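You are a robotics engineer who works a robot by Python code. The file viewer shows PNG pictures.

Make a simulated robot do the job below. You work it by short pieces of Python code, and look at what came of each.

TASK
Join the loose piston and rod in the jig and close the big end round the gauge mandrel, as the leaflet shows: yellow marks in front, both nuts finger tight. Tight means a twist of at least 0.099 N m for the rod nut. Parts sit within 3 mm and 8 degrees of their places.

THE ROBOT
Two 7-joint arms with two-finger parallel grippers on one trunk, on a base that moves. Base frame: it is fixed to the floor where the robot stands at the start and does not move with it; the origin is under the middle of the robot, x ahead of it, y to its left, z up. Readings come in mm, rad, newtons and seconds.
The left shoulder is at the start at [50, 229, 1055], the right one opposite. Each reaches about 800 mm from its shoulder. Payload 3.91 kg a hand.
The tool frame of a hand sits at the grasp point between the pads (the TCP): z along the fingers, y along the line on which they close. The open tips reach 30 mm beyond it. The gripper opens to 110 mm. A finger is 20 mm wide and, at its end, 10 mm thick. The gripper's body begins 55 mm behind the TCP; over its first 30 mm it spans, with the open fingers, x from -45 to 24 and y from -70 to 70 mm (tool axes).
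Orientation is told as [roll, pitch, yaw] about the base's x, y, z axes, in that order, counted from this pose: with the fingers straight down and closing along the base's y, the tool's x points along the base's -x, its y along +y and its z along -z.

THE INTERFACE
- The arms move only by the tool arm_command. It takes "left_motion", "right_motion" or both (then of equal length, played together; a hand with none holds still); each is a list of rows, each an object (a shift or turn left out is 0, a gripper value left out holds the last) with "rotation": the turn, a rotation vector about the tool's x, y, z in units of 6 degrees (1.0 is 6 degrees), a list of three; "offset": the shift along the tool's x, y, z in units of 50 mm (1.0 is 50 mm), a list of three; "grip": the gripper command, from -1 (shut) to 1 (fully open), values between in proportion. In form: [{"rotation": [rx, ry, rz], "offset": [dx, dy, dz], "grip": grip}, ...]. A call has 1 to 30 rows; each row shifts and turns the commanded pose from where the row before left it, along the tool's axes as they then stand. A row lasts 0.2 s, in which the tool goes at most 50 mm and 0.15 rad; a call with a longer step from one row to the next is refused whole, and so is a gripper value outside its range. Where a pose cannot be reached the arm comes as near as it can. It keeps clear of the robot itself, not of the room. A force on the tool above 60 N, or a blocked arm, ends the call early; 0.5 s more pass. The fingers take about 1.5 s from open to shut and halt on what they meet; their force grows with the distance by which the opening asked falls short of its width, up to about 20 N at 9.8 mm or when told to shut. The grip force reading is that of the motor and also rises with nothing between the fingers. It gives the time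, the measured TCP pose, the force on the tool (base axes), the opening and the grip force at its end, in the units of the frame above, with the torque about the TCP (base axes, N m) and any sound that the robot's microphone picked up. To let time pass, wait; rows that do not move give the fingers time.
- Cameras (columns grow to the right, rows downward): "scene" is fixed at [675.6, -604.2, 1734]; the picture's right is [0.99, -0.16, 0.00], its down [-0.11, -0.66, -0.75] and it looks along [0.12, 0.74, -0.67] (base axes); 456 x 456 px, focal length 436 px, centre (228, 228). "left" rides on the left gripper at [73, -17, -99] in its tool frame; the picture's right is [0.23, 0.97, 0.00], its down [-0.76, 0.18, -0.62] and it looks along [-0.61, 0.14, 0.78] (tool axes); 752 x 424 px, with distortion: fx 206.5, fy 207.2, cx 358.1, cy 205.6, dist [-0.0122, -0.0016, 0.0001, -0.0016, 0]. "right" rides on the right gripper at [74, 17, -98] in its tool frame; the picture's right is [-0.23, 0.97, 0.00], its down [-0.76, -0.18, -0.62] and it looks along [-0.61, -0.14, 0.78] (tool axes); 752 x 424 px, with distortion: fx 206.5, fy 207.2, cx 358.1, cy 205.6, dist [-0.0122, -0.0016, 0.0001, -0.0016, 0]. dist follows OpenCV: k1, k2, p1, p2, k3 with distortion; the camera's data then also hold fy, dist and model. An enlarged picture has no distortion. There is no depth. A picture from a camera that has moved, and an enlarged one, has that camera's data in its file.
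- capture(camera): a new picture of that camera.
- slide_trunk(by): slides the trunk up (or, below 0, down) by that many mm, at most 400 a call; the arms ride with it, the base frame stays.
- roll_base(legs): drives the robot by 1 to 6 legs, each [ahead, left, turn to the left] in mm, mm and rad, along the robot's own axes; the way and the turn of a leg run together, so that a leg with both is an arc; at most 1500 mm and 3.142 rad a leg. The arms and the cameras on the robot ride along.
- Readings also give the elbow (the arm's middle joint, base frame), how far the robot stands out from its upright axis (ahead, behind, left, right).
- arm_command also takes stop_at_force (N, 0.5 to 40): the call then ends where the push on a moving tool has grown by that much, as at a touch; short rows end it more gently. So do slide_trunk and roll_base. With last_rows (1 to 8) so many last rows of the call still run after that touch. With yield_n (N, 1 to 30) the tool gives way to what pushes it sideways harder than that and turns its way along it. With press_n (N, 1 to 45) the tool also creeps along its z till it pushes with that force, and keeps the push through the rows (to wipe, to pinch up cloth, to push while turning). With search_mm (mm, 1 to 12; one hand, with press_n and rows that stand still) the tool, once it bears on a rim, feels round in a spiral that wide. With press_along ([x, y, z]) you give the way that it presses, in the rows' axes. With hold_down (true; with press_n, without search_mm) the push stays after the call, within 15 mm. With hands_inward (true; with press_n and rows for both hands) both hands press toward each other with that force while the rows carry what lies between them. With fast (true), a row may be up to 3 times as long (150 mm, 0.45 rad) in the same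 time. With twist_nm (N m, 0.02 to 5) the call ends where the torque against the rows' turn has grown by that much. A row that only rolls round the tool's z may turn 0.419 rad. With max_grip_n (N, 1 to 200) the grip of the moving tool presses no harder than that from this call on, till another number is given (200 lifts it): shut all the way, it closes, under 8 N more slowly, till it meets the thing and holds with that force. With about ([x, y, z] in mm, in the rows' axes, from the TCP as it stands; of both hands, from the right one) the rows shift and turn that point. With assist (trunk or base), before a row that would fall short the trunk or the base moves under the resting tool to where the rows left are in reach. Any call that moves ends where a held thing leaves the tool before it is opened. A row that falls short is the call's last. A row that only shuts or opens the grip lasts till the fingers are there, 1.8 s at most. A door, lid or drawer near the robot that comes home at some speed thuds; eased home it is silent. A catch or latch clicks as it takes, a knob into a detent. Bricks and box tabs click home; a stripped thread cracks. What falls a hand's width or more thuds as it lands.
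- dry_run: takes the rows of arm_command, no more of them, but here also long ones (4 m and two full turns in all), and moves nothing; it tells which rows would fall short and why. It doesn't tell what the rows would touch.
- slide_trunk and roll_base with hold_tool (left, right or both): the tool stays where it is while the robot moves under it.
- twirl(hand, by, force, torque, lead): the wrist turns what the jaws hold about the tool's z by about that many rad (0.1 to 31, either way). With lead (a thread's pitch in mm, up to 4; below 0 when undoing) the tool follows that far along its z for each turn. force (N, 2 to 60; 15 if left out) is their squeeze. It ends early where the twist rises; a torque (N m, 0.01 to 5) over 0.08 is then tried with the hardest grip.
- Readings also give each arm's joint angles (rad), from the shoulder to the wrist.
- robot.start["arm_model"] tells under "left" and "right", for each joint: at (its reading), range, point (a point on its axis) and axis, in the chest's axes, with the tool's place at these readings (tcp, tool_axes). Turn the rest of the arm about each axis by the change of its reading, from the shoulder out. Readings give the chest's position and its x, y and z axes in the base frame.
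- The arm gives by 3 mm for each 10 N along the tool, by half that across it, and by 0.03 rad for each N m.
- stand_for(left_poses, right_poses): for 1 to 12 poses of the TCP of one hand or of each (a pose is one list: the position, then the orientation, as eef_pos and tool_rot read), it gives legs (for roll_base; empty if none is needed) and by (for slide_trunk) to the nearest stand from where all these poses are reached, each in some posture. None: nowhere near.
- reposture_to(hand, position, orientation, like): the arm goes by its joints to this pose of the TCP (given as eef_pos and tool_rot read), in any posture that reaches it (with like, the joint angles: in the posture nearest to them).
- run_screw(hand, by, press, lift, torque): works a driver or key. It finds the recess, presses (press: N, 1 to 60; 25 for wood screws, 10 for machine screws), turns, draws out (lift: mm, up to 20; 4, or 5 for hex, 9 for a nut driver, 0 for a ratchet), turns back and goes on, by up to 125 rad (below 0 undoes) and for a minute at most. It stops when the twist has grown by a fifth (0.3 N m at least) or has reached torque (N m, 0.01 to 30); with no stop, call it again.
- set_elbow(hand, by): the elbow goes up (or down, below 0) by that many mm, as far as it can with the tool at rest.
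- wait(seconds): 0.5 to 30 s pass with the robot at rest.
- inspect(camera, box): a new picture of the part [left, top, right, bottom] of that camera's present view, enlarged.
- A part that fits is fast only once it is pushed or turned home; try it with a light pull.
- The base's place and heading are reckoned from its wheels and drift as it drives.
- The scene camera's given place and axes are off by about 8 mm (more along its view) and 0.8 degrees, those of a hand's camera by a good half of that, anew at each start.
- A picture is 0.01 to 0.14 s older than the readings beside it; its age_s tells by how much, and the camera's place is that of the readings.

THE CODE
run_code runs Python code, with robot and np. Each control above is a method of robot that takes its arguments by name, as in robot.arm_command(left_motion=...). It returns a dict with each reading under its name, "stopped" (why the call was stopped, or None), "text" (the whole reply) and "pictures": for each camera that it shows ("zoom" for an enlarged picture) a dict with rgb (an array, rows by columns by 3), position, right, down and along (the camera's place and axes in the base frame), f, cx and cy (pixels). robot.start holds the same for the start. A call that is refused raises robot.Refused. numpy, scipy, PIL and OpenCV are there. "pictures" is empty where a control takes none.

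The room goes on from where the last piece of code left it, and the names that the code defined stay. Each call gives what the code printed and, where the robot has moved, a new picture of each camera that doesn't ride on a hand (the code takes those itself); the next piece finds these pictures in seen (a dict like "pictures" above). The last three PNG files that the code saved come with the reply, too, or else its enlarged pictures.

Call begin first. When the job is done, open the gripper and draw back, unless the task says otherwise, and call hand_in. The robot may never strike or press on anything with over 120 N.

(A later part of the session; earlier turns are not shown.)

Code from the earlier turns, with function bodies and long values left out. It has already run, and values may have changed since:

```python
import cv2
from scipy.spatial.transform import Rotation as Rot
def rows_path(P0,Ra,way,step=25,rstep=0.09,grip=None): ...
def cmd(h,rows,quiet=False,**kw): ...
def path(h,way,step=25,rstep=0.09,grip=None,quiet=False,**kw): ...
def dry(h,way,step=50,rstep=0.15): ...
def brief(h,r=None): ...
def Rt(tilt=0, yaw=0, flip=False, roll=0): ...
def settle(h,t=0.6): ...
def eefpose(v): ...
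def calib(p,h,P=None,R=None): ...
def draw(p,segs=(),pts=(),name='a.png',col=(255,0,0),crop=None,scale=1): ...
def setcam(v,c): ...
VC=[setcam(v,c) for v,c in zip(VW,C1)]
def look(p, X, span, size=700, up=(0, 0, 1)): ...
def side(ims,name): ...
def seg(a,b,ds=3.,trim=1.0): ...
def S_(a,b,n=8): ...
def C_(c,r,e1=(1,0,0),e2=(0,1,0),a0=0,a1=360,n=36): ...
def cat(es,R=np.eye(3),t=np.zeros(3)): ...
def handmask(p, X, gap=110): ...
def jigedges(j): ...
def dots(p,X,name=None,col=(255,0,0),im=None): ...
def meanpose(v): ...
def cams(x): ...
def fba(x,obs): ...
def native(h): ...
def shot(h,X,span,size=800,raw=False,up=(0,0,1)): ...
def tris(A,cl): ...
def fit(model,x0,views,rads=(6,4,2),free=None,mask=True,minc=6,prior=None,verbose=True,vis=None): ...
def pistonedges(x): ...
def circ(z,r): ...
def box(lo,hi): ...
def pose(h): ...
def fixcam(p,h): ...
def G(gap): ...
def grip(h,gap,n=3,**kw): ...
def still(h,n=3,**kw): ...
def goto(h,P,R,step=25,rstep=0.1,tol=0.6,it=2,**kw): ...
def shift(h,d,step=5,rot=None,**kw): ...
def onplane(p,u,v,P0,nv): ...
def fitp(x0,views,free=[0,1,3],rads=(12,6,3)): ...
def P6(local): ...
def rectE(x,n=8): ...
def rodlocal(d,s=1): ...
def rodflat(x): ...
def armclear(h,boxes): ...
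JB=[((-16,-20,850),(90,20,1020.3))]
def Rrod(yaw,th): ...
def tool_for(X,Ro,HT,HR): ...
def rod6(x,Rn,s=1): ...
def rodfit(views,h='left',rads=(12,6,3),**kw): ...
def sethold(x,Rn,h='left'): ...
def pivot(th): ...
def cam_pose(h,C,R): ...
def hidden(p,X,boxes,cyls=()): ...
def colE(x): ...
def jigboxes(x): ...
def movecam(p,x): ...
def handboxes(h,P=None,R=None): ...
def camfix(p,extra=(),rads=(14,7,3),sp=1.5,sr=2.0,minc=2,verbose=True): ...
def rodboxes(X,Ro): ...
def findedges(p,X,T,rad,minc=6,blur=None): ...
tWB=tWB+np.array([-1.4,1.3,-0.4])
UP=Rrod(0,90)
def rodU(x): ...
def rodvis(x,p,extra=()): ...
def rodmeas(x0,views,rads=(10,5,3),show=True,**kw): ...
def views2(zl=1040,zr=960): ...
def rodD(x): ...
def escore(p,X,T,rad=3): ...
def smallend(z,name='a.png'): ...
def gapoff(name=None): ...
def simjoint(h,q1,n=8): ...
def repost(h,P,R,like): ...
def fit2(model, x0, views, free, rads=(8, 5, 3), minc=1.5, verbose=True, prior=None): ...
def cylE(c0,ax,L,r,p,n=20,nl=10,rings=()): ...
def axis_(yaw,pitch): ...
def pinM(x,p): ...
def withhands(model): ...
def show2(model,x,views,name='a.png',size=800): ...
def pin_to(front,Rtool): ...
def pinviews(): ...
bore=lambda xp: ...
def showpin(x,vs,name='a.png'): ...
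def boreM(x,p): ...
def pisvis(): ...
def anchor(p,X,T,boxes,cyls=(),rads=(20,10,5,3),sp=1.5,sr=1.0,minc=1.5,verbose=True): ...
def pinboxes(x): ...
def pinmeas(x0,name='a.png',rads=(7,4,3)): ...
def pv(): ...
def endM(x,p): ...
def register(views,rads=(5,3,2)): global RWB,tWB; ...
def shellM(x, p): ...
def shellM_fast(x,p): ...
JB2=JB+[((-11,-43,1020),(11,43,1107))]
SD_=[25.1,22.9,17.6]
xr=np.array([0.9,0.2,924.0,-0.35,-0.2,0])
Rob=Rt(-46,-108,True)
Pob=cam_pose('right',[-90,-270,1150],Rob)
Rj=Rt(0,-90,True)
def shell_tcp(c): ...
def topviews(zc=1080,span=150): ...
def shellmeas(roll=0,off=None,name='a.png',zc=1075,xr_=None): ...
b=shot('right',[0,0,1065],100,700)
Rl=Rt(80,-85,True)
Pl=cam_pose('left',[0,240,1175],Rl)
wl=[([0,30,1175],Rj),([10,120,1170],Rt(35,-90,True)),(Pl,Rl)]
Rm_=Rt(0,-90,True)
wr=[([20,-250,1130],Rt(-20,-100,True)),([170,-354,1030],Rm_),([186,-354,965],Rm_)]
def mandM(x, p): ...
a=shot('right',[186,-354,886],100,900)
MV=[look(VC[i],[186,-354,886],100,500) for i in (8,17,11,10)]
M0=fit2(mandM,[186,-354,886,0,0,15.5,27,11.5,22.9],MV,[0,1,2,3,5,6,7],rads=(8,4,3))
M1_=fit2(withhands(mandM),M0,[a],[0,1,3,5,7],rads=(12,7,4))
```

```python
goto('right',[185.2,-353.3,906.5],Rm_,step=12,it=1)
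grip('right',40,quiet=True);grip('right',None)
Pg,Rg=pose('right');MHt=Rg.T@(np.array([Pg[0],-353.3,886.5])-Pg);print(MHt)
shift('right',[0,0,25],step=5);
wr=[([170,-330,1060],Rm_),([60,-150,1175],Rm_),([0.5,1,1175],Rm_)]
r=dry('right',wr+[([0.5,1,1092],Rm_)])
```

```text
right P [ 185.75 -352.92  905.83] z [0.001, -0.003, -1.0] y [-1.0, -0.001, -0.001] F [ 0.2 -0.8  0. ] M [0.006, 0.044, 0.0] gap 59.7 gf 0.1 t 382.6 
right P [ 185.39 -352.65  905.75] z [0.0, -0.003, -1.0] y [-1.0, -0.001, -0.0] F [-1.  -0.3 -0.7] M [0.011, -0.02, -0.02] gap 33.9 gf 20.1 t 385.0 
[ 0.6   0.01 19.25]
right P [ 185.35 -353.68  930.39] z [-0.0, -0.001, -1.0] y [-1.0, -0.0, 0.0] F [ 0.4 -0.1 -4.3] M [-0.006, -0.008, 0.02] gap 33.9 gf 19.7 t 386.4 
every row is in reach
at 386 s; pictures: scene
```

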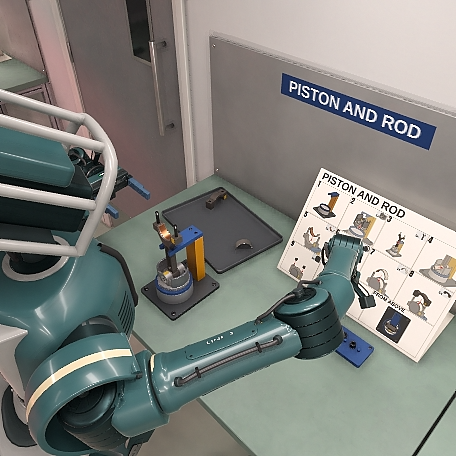

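```python
path('right',wr,step=20);goto('right',np.array([0.6,1.1,1072.3+18])-Rm_@MHt,Rm_,step=10,it=1,stop_at_force=4);armclear('right',JB2)
MD=[16.9,26.9,11.9,22.9]
def mandmeas(name='a.png'):
    P,R=pose('right');c=P+R@MHt
    mb=[((-17,-20,-20),(17,20,20),c,np.eye(3)),((-17,-27,-9),(17,27,9),c,np.eye(3)),((-17,-9,-27),(17,9,27),c,np.eye(3))]
    vs=[camfix(shot(h,[10,0,1060],170,1100),rodboxes(xr[:3],UP)+mb) for h in ('right','left')]
    rv=lambda x,p:rodvis(x,p,mb)
    x=fit(rodU,xr,vs,rads=(10,6,4),prior=[.3,.3,1,.5,.5,1],minc=1.2,mask=False,vis=rv)
    Rr_=Rot.from_rotvec(np.radians(x[3:6])).as_matrix()@UP;bigc=x[:3]+Rr_[:,0]*148.3
    m=withhands(mandM);rb=rodboxes(x[:3],UP)
    def mm(y,p):
        X,T,v=m(y,p);return X,T,v&~hidden(p,X,rb[3:])
    s=fit2(mm,np.r_[c+vs[0]['dx'][:3],0,0,MD],vs,[0,1,2,3],rads=(8,5,3),prior=[1,1,1,.5,1,1,1,1,1])
    print('big',bigc,'mandrel-big',s[:3]-bigc,'kin',c+vs[0]['dx'][:3]-bigc)
    side([cv2.resize(dots(p,mm(s,p)[0][mm(s,p)[2]],im=dots(p,rodU(x)[0][rv(x,p)],None,(0,255,0))),(850,850),interpolation=cv2.INTER_AREA) for p in vs],name)
    return s[:3]-bigc
e=mandmeas()
```

```text
right P [  -1.05    0.86 1175.1 ] z [-0.001, 0.005, -1.0] y [-1.0, 0.002, 0.001] F [ 0.1 -0.6 -4.7] M [0.0, 0.0, -0.03] gap 33.9 gf 20.1 t 392.7 
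right P [   0.76    1.61 1111.12] z [0.004, -0.002, -1.0] y [-1.0, -0.007, -0.004] F [-0.5  0.1 -4.6] M [-0.035, 0.037, -0.02] gap 33.9 gf 19.9 t 397.5 
right clear(upper,fore,wrist) [300, 146, 54] elbow [-123.38 -263.52 1365.63] wrist [  -0.09    2.98 1301.06] q [2.367, -0.318, -1.827, 1.389, -0.703, 1.304, 2.745]
camfix right [0.85, 0.04, 0.98, -0.03, 0.58, 1.03] at jig [0.65, 0.05, 0.97] n 95 med mm 0.14
camfix left [0.79, 0.09, 0.86, -0.82, -0.47, -1.48] at jig [0.51, -0.05, 1.06] n 91 med mm 0.09
fit [0.41, 0.05, 923.84, -0.36, 0.02, -0.3] n 90 med 0.84
fit [1.35, 1.15, 1092.51, 0.37, 0.0, 16.9, 26.9, 11.9, 22.9] n 99 med 0.9
big [   0.46    0.98 1072.13] mandrel-big [ 0.9   0.16 20.38] kin [ 1.24  0.04 20.73]
at 397 s; pictures: scene, a.png
```

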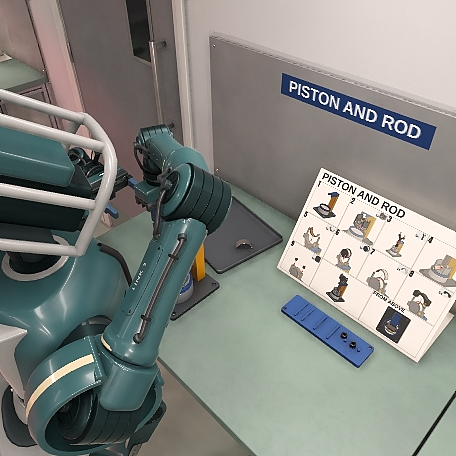

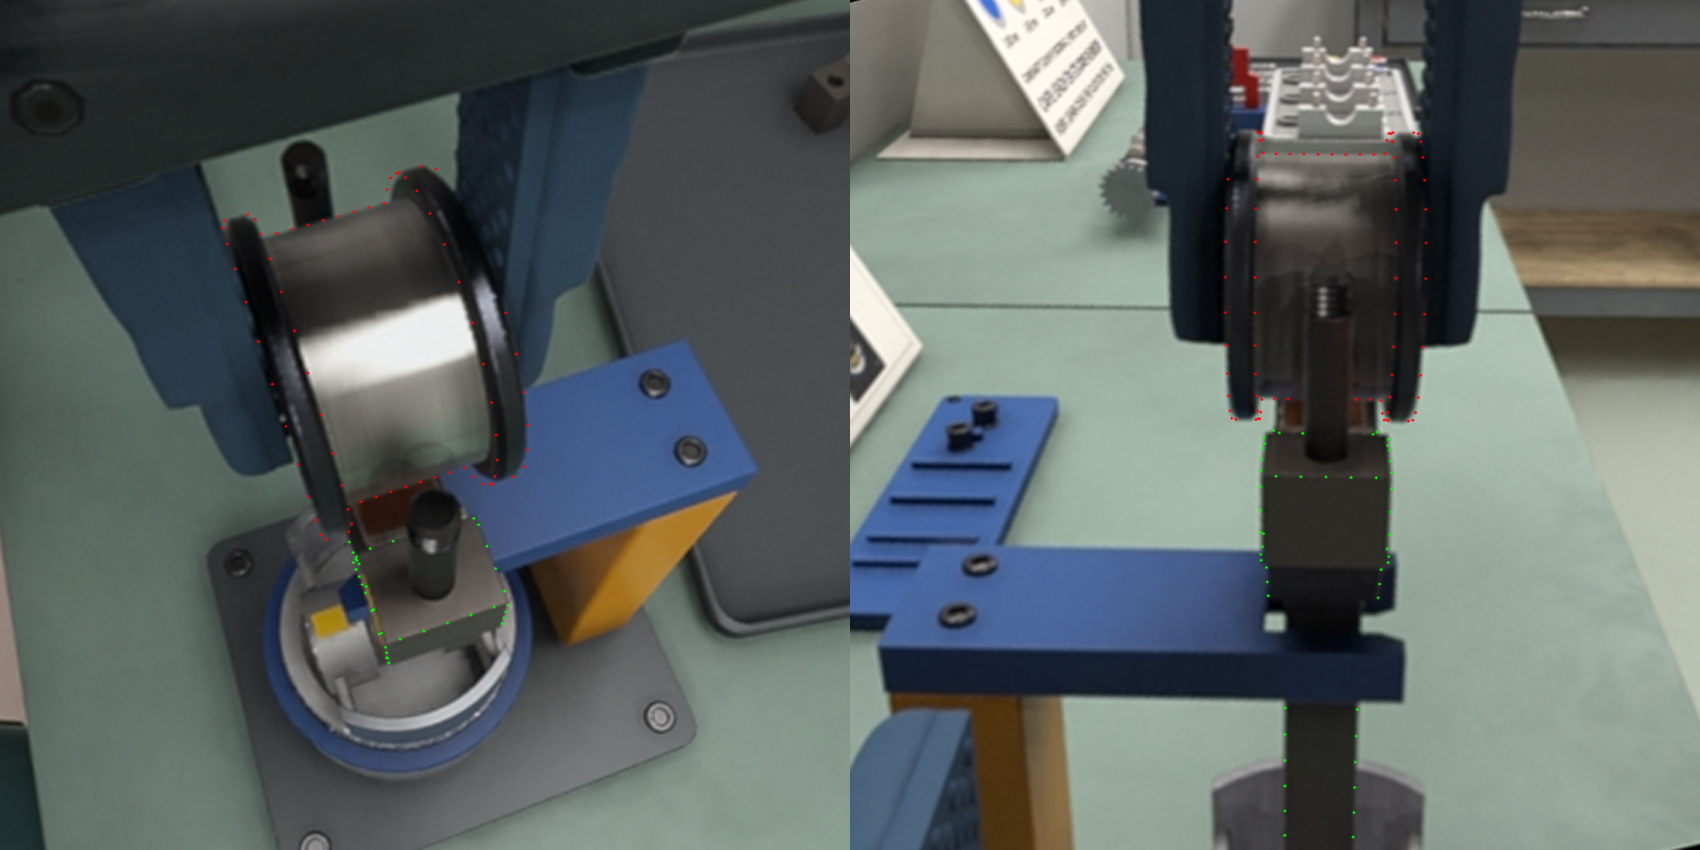

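```python
tWB=tWB+np.array([0.55,0,0.8]);xr=np.array([0.45,0.05,923.9,-0.36,0,-0.3])
P0,R=pose('right')
cmd('right',rows_path(P0,R,[(P0+[-1.0,-0.1,-7],R),(P0+[-1.0,-0.1,-24],R)],step=0.85),stop_at_force=5);still('right',3);print(pose('right')[0]-P0)
e=mandmeas()
```

```text
right P [   0.65    0.62 1091.8 ] z [0.005, -0.001, -1.0] y [-1.0, -0.007, -0.005] F [-0.4 -0.9 -0.1] M [0.05, 0.002, -0.01] gap 33.9 gf 19.5 t 403.5 
right P [   0.69    0.6  1091.75] z [0.005, -0.001, -1.0] y [-1.0, -0.007, -0.005] F [-1.  -1.3 -0.2] M [0.02, 0.011, 0.01] gap 33.9 gf 19.9 t 404.2 
[ -0.61  -1.02 -20.17]
camfix right [0.36, 0.84, -0.43, 0.19, 0.82, -0.56] at jig [0.24, 0.87, -0.43] n 94 med mm 0.13
camfix left [0.23, 0.19, 0.19, -0.8, -0.46, -1.08] at jig [0.05, 0.05, 0.38] n 90 med mm 0.1
fit [0.34, 0.01, 923.83, -0.44, 0.08, -0.16] n 81 med 0.8
fit [0.71, 1.43, 1071.74, -0.04, 0.0, 16.9, 26.9, 11.9, 22.9] n 77 med 0.8
big [   0.54    1.15 1072.13] mandrel-big [ 0.17  0.28 -0.39] kin [ 0.62 -0.33 -0.05]
at 404 s; pictures: scene, a.png
```

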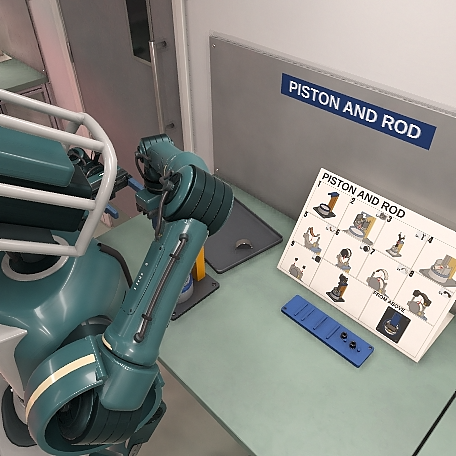

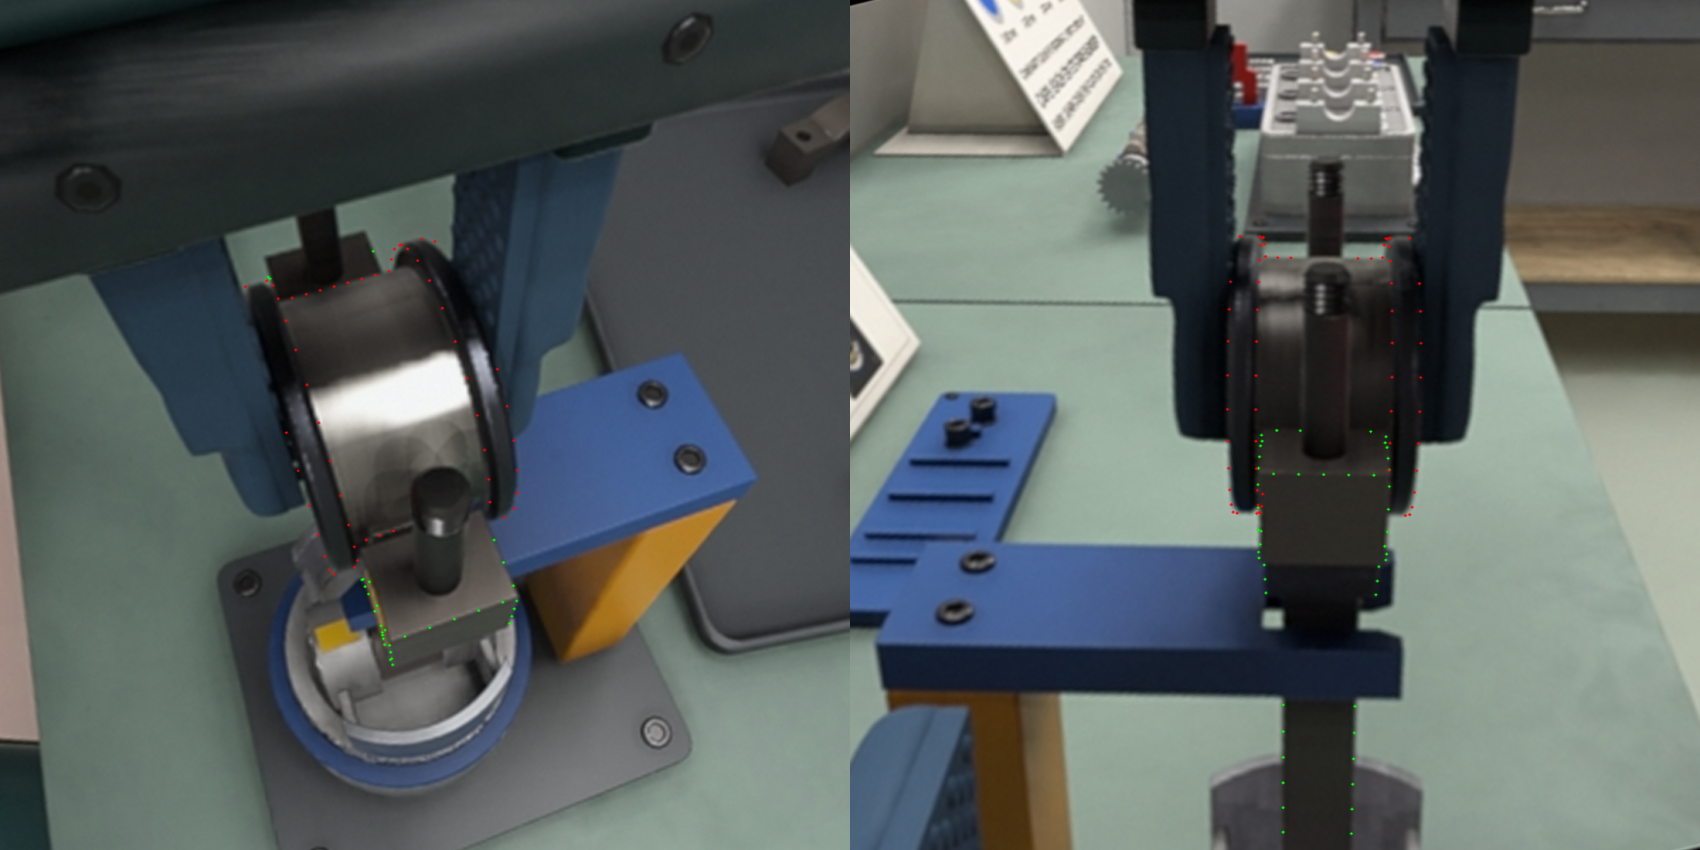

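```python
grip('right',40);grip('right',56,quiet=True)
shift('right',[0,0,75],step=10)
wr=[([-20,-110,1170],Rt(-15,-100,True)),(Pob,Rob)]
r=dry('right',wr)
if 'every row' in r['text']: path('right',wr,step=20,grip=G(100))
Rd=Rt(0,50.8-90,True)
wl=[([60,130,1150],Rt(40,-85,True)),([180,80,1100],Rt(5,-60,True)),([251.6,-8.6,960],Rd)]
r=dry('left',wl+[([251.6,-8.6,905],Rd)])
```

```text
right P [   0.65    0.46 1091.75] z [0.005, -0.002, -1.0] y [-1.0, -0.007, -0.005] F [-0.5 -0.2 -0.4] M [0.0, 0.0, 0.0] gap 39.8 gf 0.0 t 406.6 
right P [   0.11    1.79 1164.83] z [0.005, -0.0, -1.0] y [-1.0, -0.006, -0.005] F [ 0.1 -0.8  0.7] M [-0.006, -0.008, -0.03] gap 55.8 gf 0.0 t 409.9 
every row is in reach
right P [ -34.57 -151.22 1128.85] z [0.221, 0.68, -0.699] y [-0.95, 0.312, 0.002] F [-0.4 -0.7  0.3] M [0.039, -0.015, 0.03] gap 100.4 gf 0.0 t 412.9 
every row is in reach
at 413 s; pictures: scene
```

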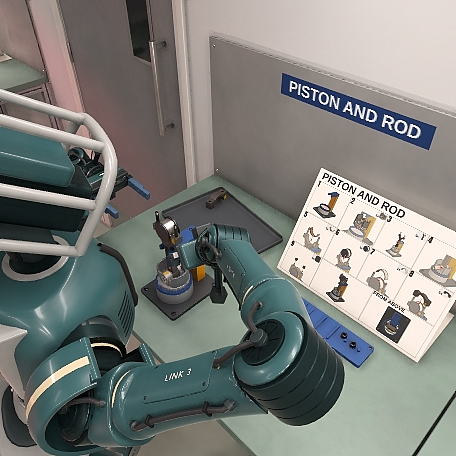

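```python
JB2=JB+[((-18,-43,1020),(18,43,1107))]
path('left',wl[:2],step=20,grip=G(34));armclear('left',JB2)
path('left',wl[2:],step=20);settle('left',1);armclear('left',JB2)
c0=[251.6,-8.6,853.7]
a=shot('left',[251.6,-8.6,868],90,800);b=shot('right',[251.6,-8.6,868],90,800)
SV=[look(VC[i],[251.6,-8.6,868],90,500) for i in (17,4,14,2)]
SD0=fit2(shellM,np.r_[c0,50.8,0,180,SD_],SV,[0,1,2,3],rads=(6,4,2))
SDn=fit2(withhands(shellM),SD0,[a,b],[0,1,2,3],rads=(10,6,4));show2(withhands(shellM),SDn,[a,b])
```

```text
left P [ 179.28   79.12 1101.11] z [0.043, -0.077, -0.996] y [-0.865, -0.502, 0.001] F [ 0.   0.  -0.1] M [0.014, 0.003, 0.01] gap 34.3 gf 0.1 t 416.8 
left clear(upper,fore,wrist) [158, 184, 142] elbow [  -2.76  333.61 1240.  ] wrist [ 171.66   94.14 1290.92] q [2.075, 1.075, -1.808, 1.792, -1.29, 1.635, -0.038]
left P [250.95  -8.43 959.  ] z [-0.004, 0.0, -1.0] y [-0.632, -0.775, 0.002] F [-0.5 -0.2  0.3] M [0.006, 0.008, 0.02] gap 34.3 gf 0.1 t 419.2 
left clear(upper,fore,wrist) [108, 124, 121] elbow [  71.36  226.49 1203.69] wrist [ 252.17   -7.43 1149.39] q [1.754, 0.691, -1.909, 1.415, -1.393, 1.377, 0.293]
fit [251.12, -8.91, 853.69, 49.89, 0.0, 180.0, 25.1, 22.9, 17.6] n 161 med 0.6
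fit [251.13, -8.31, 852.98, 51.31, 0.0, 180.0, 25.1, 22.9, 17.6] n 79 med 0.67
at 420 s; pictures: scene, a.png
```

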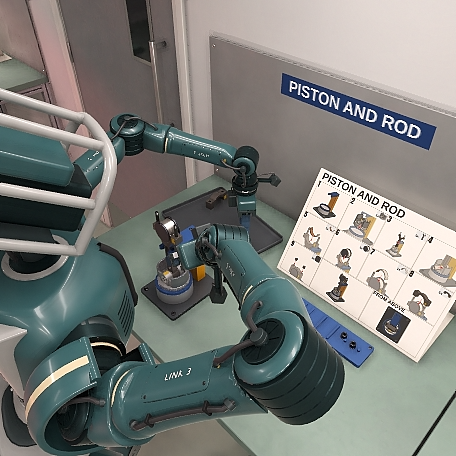

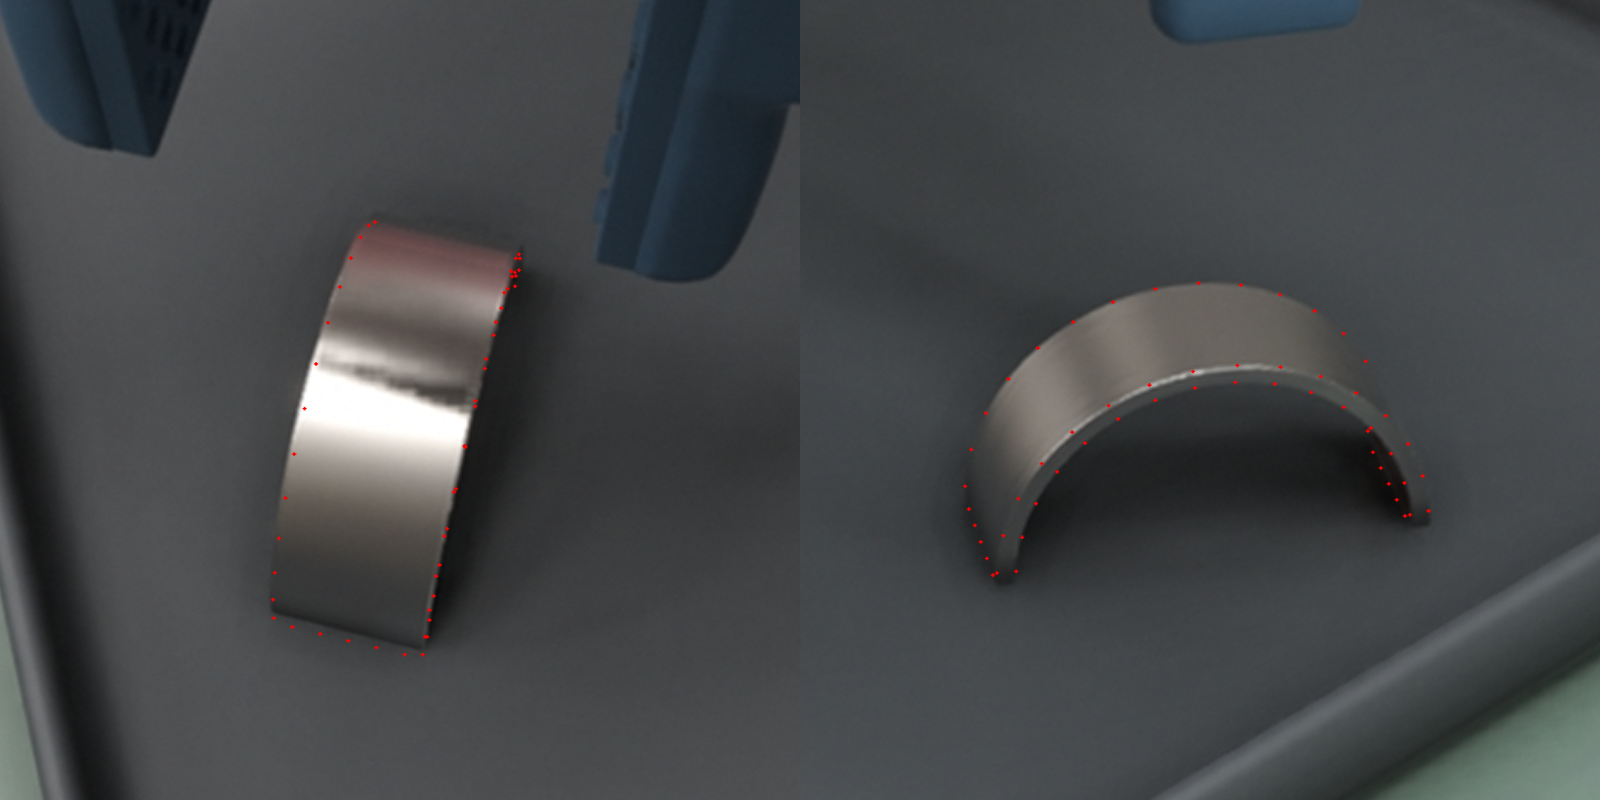

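```python
Rd=Rt(0,SDn[3]-90-0.3,True)
grip('left',2,quiet=True)
goto('left',[SDn[0],SDn[1],915],Rd,step=10,it=1)
shift('left',[0,0,-10],step=0.6,stop_at_force=2);still('left',2,quiet=True)
zt=pose('left')[0][2];print('touch',zt)
shift('left',[0,0,2.5],step=1.5,quiet=True);grip('left',27,quiet=True)
goto('left',[SDn[0],SDn[1],zt-3.4],Rd,step=2,it=2,tol=0.7,stop_at_force=3)
a=shot('left',[251.6,-8.6,872],70,800);b=shot('right',[251.6,-8.6,872],70,800)
s=fit2(withhands(shellM),SDn,[a,b],[0,1,2,3],rads=(14,8,4));show2(withhands(shellM),s,[a,b])
```

```text
left P [249.97  -9.13 914.59] z [0.004, 0.005, -1.0] y [-0.633, -0.774, -0.006] F [ 0.1 -0.3  0.3] M [-0.022, 0.003, -0.03] gap 0.0 gf 14.5 t 424.7 
left P [250.56  -9.19 909.79] z [0.004, 0.006, -1.0] y [-0.633, -0.774, -0.007] F [0.5 0.2 0.9] M [0.023, 0.033, -0.02] gap 0.0 gf 14.2 t 427.9 STOP:stopped in row 14 (left hand): the force on the tool changed by as much as was asked; the commanded pose now lies on the row's line, as far along as the tool got
   | stopped in row 14 (left hand): the force on the tool changed by as much as was asked; the commanded pose now lies on the row's line, as far along as the tool got
touch 909.7895217589108
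left P [251.13  -7.37 906.59] z [-0.002, -0.0, -1.0] y [-0.634, -0.774, 0.001] F [-0.3 -0.3  0.6] M [0.0, 0.0, 0.02] gap 27.0 gf 0.0 t 433.8 
fit [251.43, -8.02, 852.95, 51.13, 0.0, 180.0, 25.1, 22.9, 17.6] n 59 med 1.04
at 434 s; pictures: scene, a.png
```

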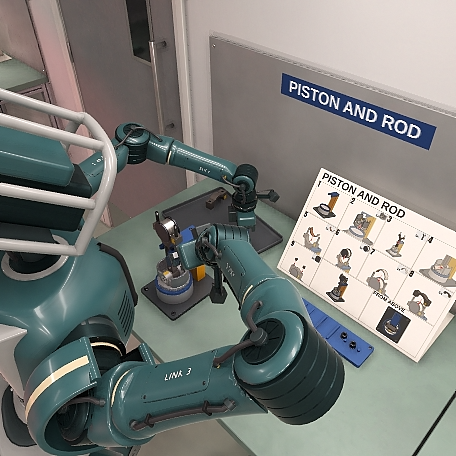

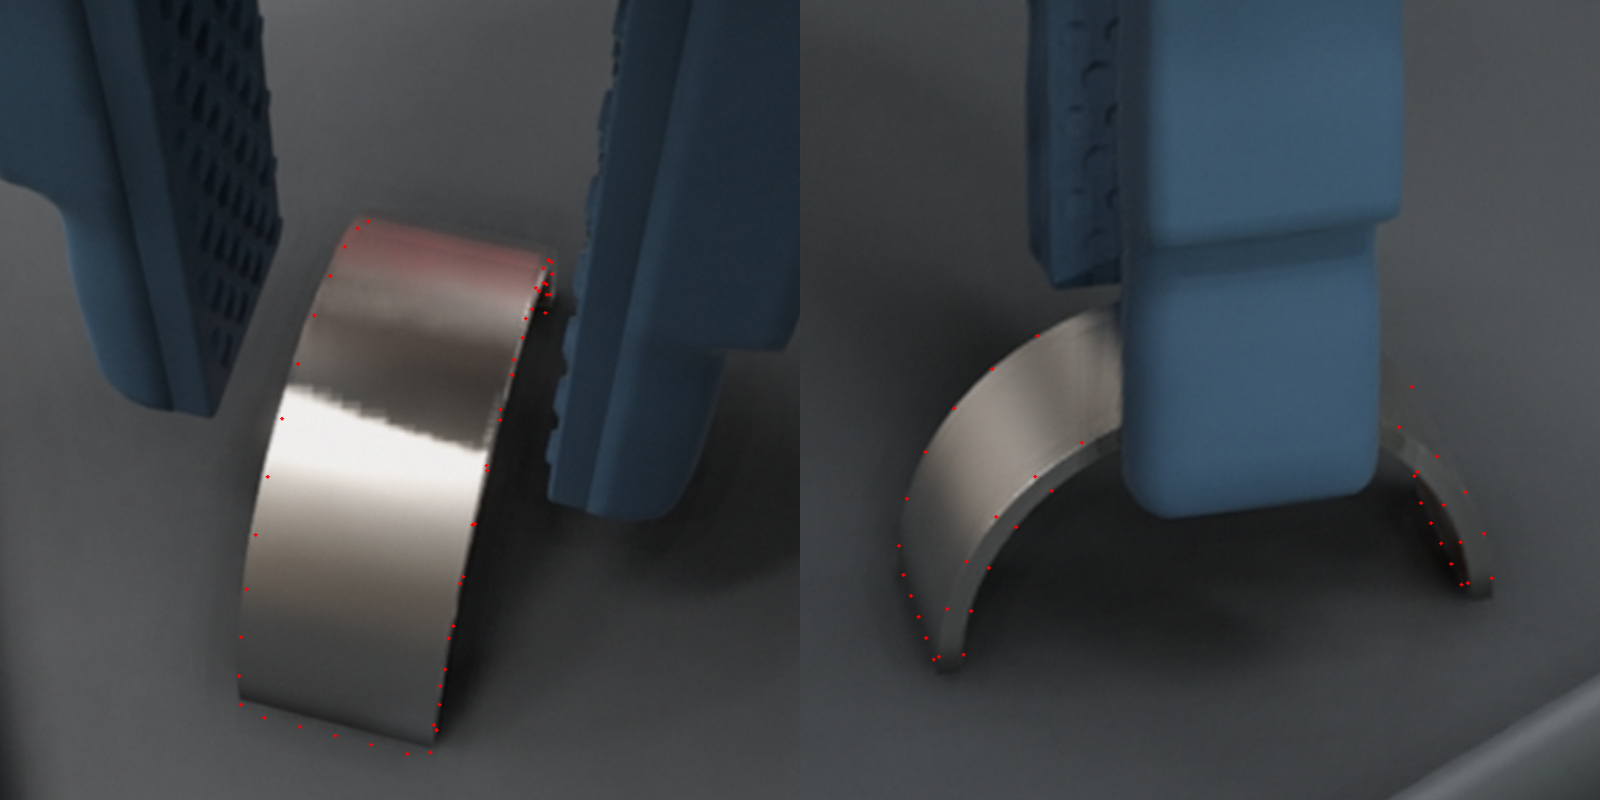

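```python
shift('left',[0,-0.3,-0.9],step=1);still('left',2,quiet=True)
grip('left',None)
Pg,Rg=pose('left')
shift('left',[0,0,30],step=4);settle('left',1);brief('left')
P,R=pose('left');c0=np.array([251.3,-8.0,853.6])+P-Pg
a=shot('left',c0+[0,0,15],80,800);b=shot('right',c0+[0,0,15],80,800)
SH=fit2(withhands(shellM),np.r_[c0,51.1,0,180,SD_],[a,b],[0,1,2,3,4,5],rads=(14,8,4),prior=[1,1,1,1,1,1,1,1,1]);show2(withhands(shellM),SH,[a,b],'a.png',700)
SHt=R.T@(SH[:3]-P);print(SHt)
```

```text
left P [251.4   -8.63 905.68] z [-0.002, -0.001, -1.0] y [-0.633, -0.774, 0.002] F [-0.1 -0.1 -0.3] M [-0.015, -0.039, 0.01] gap 27.0 gf 0.1 t 434.2 
left P [251.53  -8.57 905.71] z [-0.001, -0.001, -1.0] y [-0.634, -0.774, 0.001] F [ 0.1 -0.3 -0.7] M [-0.028, -0.005, 0.0] gap 17.7 gf 20.2 t 435.9 
left P [251.73  -9.66 934.22] z [-0.001, -0.002, -1.0] y [-0.634, -0.773, 0.002] F [0.3 0.2 0. ] M [-0.039, -0.021, -0.03] gap 17.7 gf 20.1 t 438.0 
left P [251.65  -9.62 934.22] z [-0.002, -0.001, -1.0] y [-0.634, -0.773, 0.002] F [-0.9 -0.5  0.7] M [0.031, 0.027, 0.0] gap 17.7 gf 20.0 t 439.0 
fit [250.56, -8.98, 882.42, 51.14, -0.24, 177.83, 25.1, 22.9, 17.6] n 59 med 0.86
[-1.21  0.08 51.8 ]
at 439 s; pictures: scene, a.png
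```

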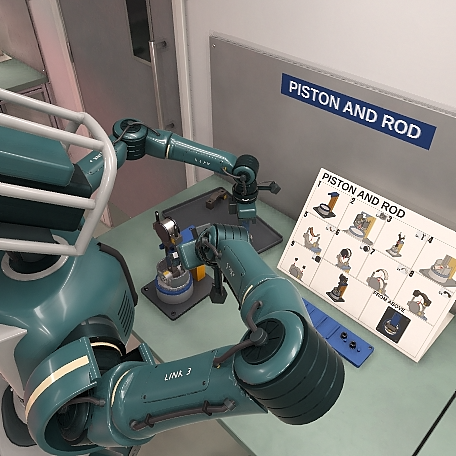

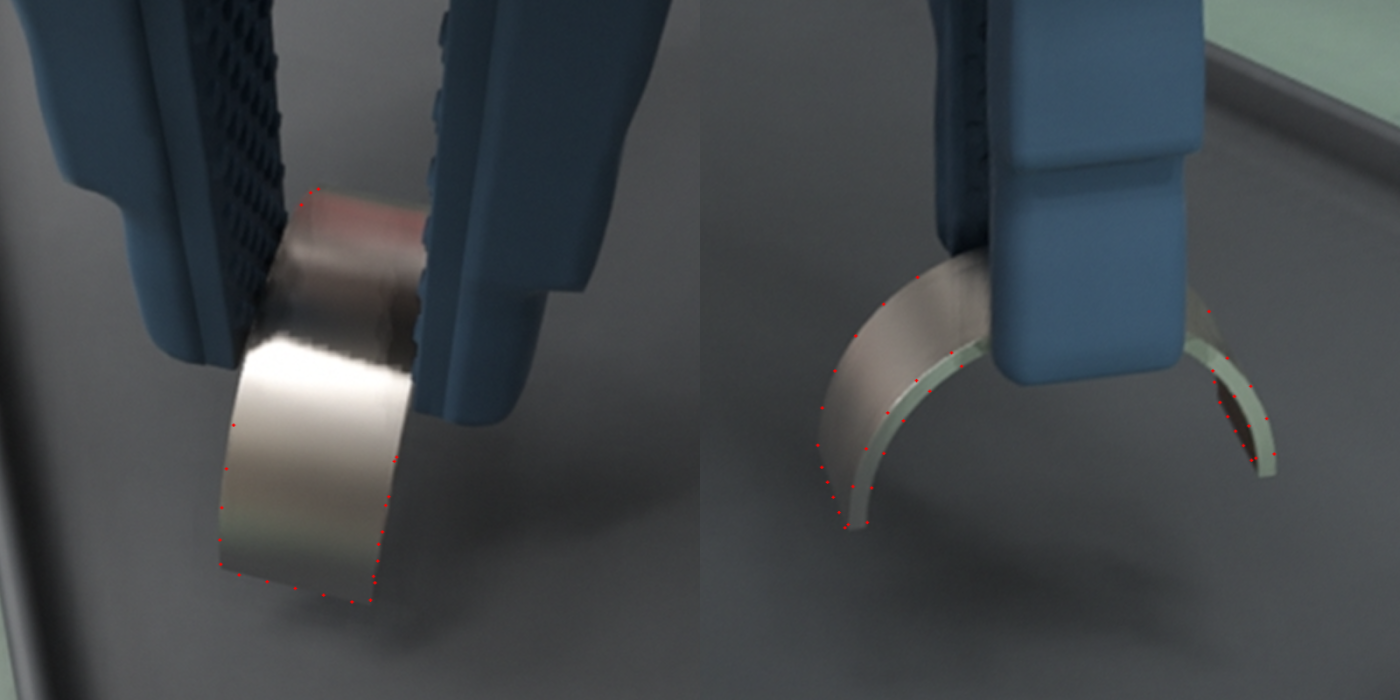

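```python
BIG=np.array([0.55,1.1,1072.1])
wl=[([230,20,1080],Rd),([130,50,1185],Rt(0,-70,True)),([0.5,0,1185],Rj)]
dry('left',wl)
path('left',wl,step=20);goto('left',shell_tcp(BIG+[0,0,17]),Rj,step=8,it=1,stop_at_force=3);armclear('left',JB2)
MB=[((-17,-19,-19),(17,19,19),BIG,np.eye(3))]+[((s*14.5-2.5,-a_,-b_),(s*14.5+2.5,a_,b_),BIG,np.eye(3)) for s in (1,-1) for a_,b_ in ((26,8),(8,26),(19,19))]
def shellmeas(roll=180,name='a.png'):
    P,R=pose('left');c=P+R@SHt
    sb=[((-9,-25,0),(9,25,25),c,np.eye(3))]
    vs=[camfix(shot(h,[10,0,1065],170,1100),rodboxes(xr[:3],UP)+MB+sb) for h in ('left','right')]
    rv=lambda x,p:rodvis(x,p,MB+sb)
    x=fit(rodU,xr,vs,rads=(8,5,4),prior=[.3,.3,.5,.2,.2,.5],minc=1.2,mask=False,vis=rv)
    bigc=x[:3]+(Rot.from_rotvec(np.radians(x[3:6])).as_matrix()@UP)[:,0]*148.3
    m=withhands(shellM);rb=rodboxes(x[:3],UP)
    def mm(y,p):
        X,T,v=m(y,p);return X,T,v&~hidden(p,X,rb[3:]+MB)
    s=fit2(mm,np.r_[c+vs[0]['dx'][:3],0,0,roll,SD_],vs,[0,1,2,3],rads=(8,5,3),prior=[1,1,1,1,1,1,1,1,1])
    print('big',bigc,'shell-big',s[:3]-bigc,'kin',c+vs[0]['dx'][:3]-bigc)
    side([cv2.resize(dots(p,mm(s,p)[0][mm(s,p)[2]],im=dots(p,rodU(x)[0][rv(x,p)],None,(0,255,0))),(850,850),interpolation=cv2.INTER_AREA) for p in vs],name)
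    return s[:3]-bigc
e=shellmeas()
```

```text
every row is in reach
left P [  -1.48    0.12 1185.42] z [0.001, 0.005, -1.0] y [-1.0, -0.003, -0.001] F [0.2 0.7 0.2] M [0.003, 0.022, 0.0] gap 17.7 gf 20.4 t 444.0 
left P [   0.44   -0.12 1141.18] z [0.001, 0.001, -1.0] y [-1.0, 0.001, -0.001] F [ 0.4 -0.5  0.2] M [0.008, -0.006, -0.03] gap 17.7 gf 19.8 t 447.8 
left clear(upper,fore,wrist) [156, 166, 84] elbow [  10.07  296.98 1282.06] wrist [  -0.48    0.53 1330.69] q [2.171, 0.908, -1.583, 2.239, -0.993, 1.698, 0.091]
camfix left [1.39, -0.45, -0.61, -1.44, 2.98, 0.52] at jig [0.63, -0.81, -0.66] n 94 med mm 0.09
camfix right [0.59, -0.78, 0.79, -0.13, -0.21, 0.64] at jig [0.45, -0.74, 0.78] n 63 med mm 0.09
fit [0.6, 1.15, 923.93, -0.06, 0.07, -0.31] n 96 med 0.99
fit [1.31, 0.07, 1088.6, 0.85, 0.0, 180.0, 25.1, 22.9, 17.6] n 37 med 0.66
big [   0.78    1.3  1072.23] shell-big [ 0.54 -1.23 16.37] kin [ 1.03 -0.59 16.54]
at 448 s; pictures: scene, a.png
```

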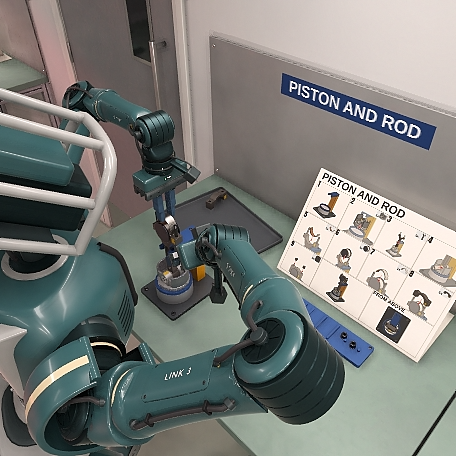

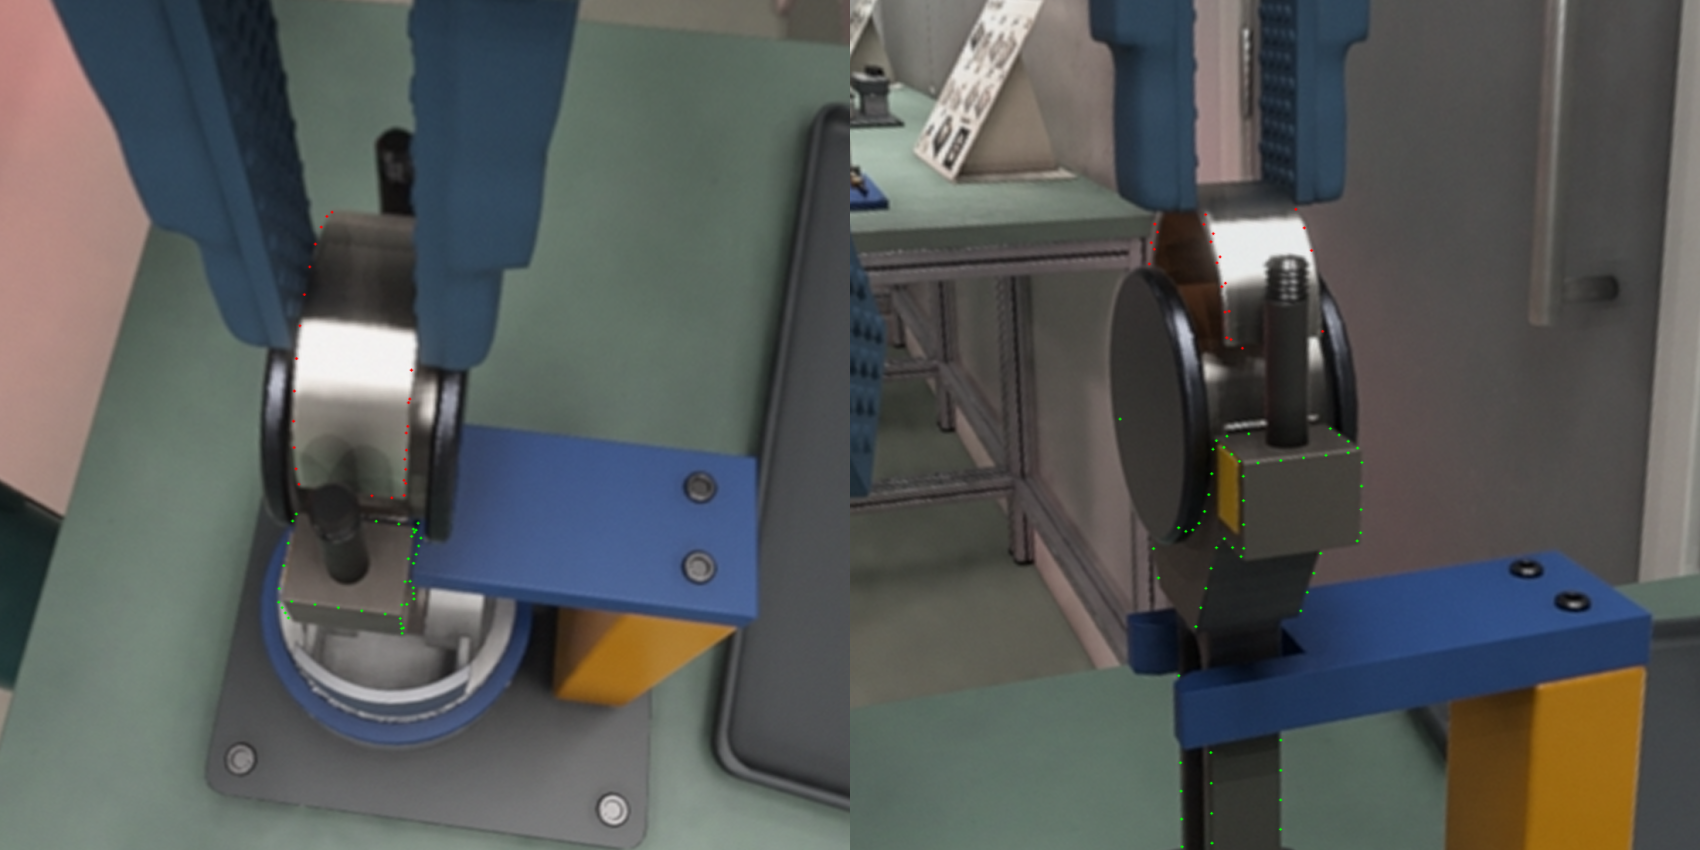

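```python
P0,R=pose('left')
cmd('left',rows_path(P0,R,[(P0+[-0.6,0.9,-4],R),(P0+[-0.6,0.9,-15],R)],step=0.6),stop_at_force=2.2);still('left',3);print(pose('left')[0]-P0)
e=shellmeas()
```

```text
left P [  -0.56    1.06 1129.59] z [0.002, 0.001, -1.0] y [-1.0, 0.001, -0.002] F [-0.2 -0.3  0.6] M [0.013, -0.034, 0.0] gap 17.7 gf 20.2 t 452.9 STOP:stopped in row 23 (left hand): the force on the tool changed by as much as was asked; the commanded pose now lies on the row's line, as far along as the tool got
   | stopped in row 23 (left hand): the force on the tool changed by as much as was asked; the commanded pose now lies on the row's line, as far along as the tool got
left P [  -0.49    1.07 1129.59] z [0.002, 0.001, -1.0] y [-1.0, 0.001, -0.002] F [-0.7  0.   0.6] M [-0.006, -0.008, -0.02] gap 17.7 gf 20.0 t 453.6 
[ -0.93   1.19 -11.59]
camfix left [1.82, -0.89, -1.07, -0.41, 3.14, 0.74] at jig [1.04, -1.0, -1.04] n 93 med mm 0.1
camfix right [0.5, -0.73, 0.83, -0.22, -0.26, 0.38] at jig [0.44, -0.73, 0.79] n 63 med mm 0.08
fit [1.48, 3.31, 924.35, 0.67, -0.33, -0.17] n 91 med 0.74
fit [0.71, 1.55, 1076.01, 1.03, 0.0, 180.0, 25.1, 22.9, 17.6] n 28 med 1.15
big [   0.64    1.57 1072.63] shell-big [ 0.08 -0.02  3.37] kin [ 0.73 -0.13  4.09]
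at 454 s; pictures: scene, a.png
```

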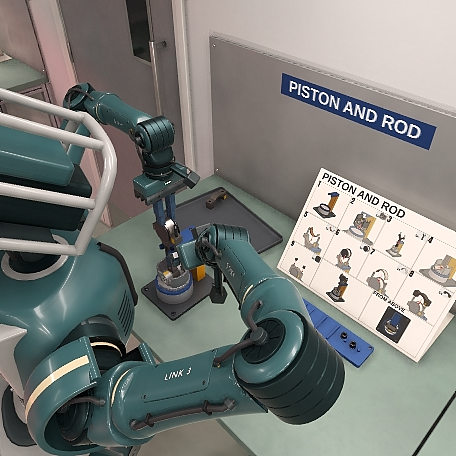

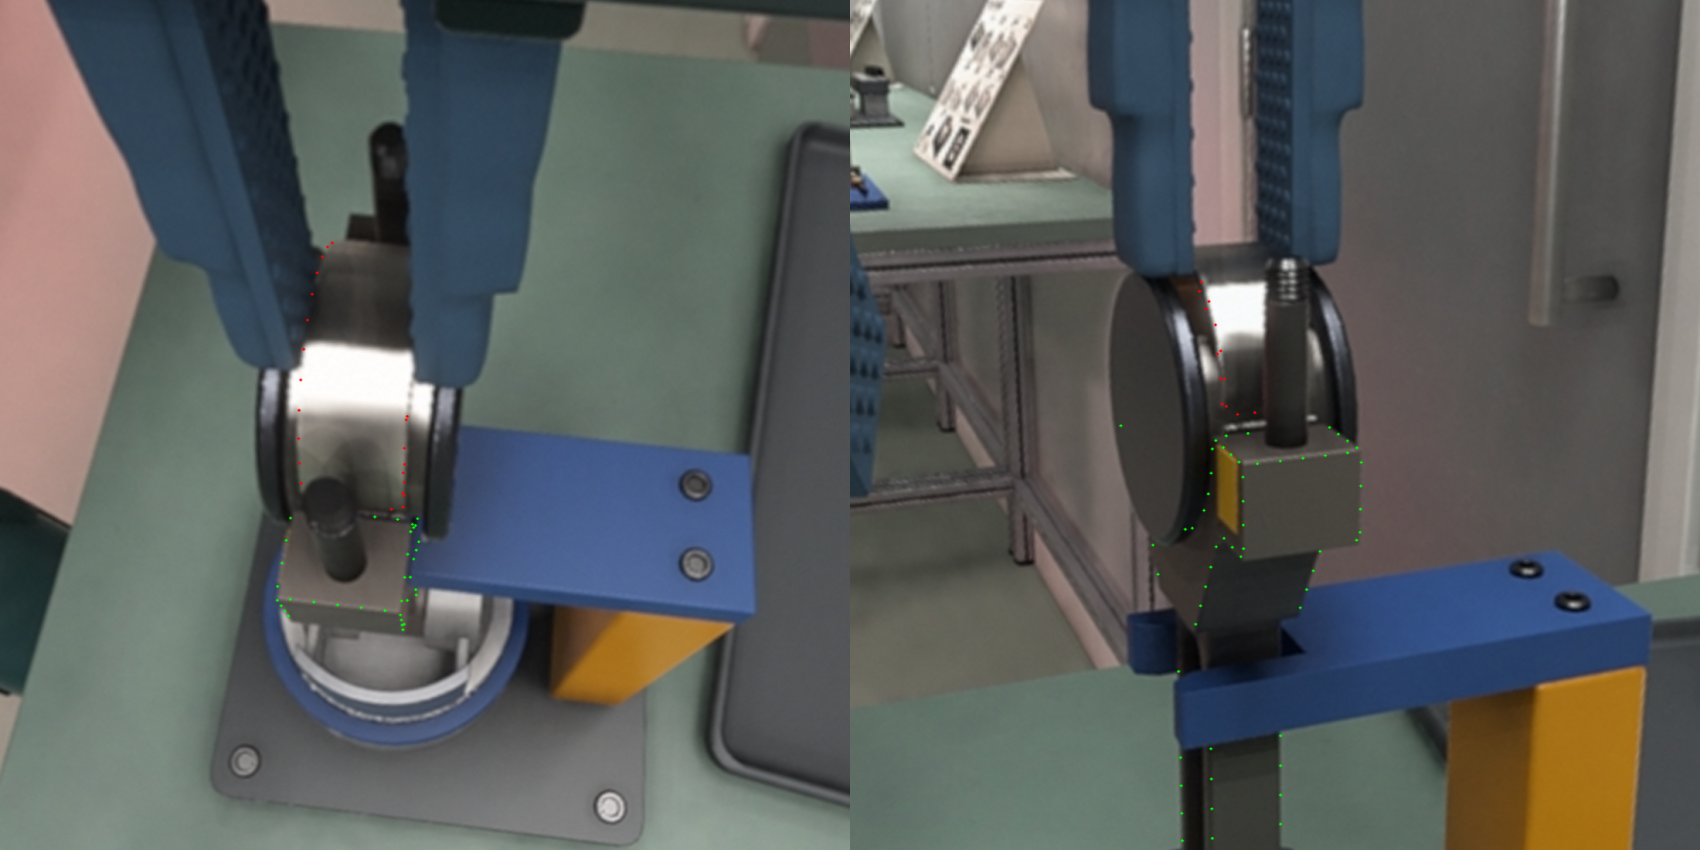

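```python
shift('left',[0,0,0.6],step=1,quiet=True);still('left',2)
grip('left',24)
shift('left',[0,0,35],step=5);grip('left',60,quiet=True);settle('left',1)
a=shot('left',[0,0,1080],90,800);b=shot('right',[0,0,1080],90,800);side([a,b],'a.png')
```

```text
left P [  -0.52    1.03 1129.59] z [0.002, 0.001, -1.0] y [-1.0, 0.001, -0.002] F [ 0.4 -0.1 -0.4] M [-0.003, 0.014, -0.03] gap 17.7 gf 19.7 t 454.4 
left P [  -0.29    0.83 1129.48] z [-0.004, -0.005, -1.0] y [-1.0, 0.002, 0.004] F [0.6 0.2 0.5] M [-0.003, 0.014, 0.04] gap 23.9 gf 0.0 t 455.6 
left P [  -0.12    0.74 1163.87] z [-0.004, -0.005, -1.0] y [-1.0, 0.003, 0.004] F [-0.  -0.2 -0.5] M [0.006, 0.008, -0.01] gap 23.9 gf 0.0 t 457.4
at 460 s; pictures: scene, a.png
```

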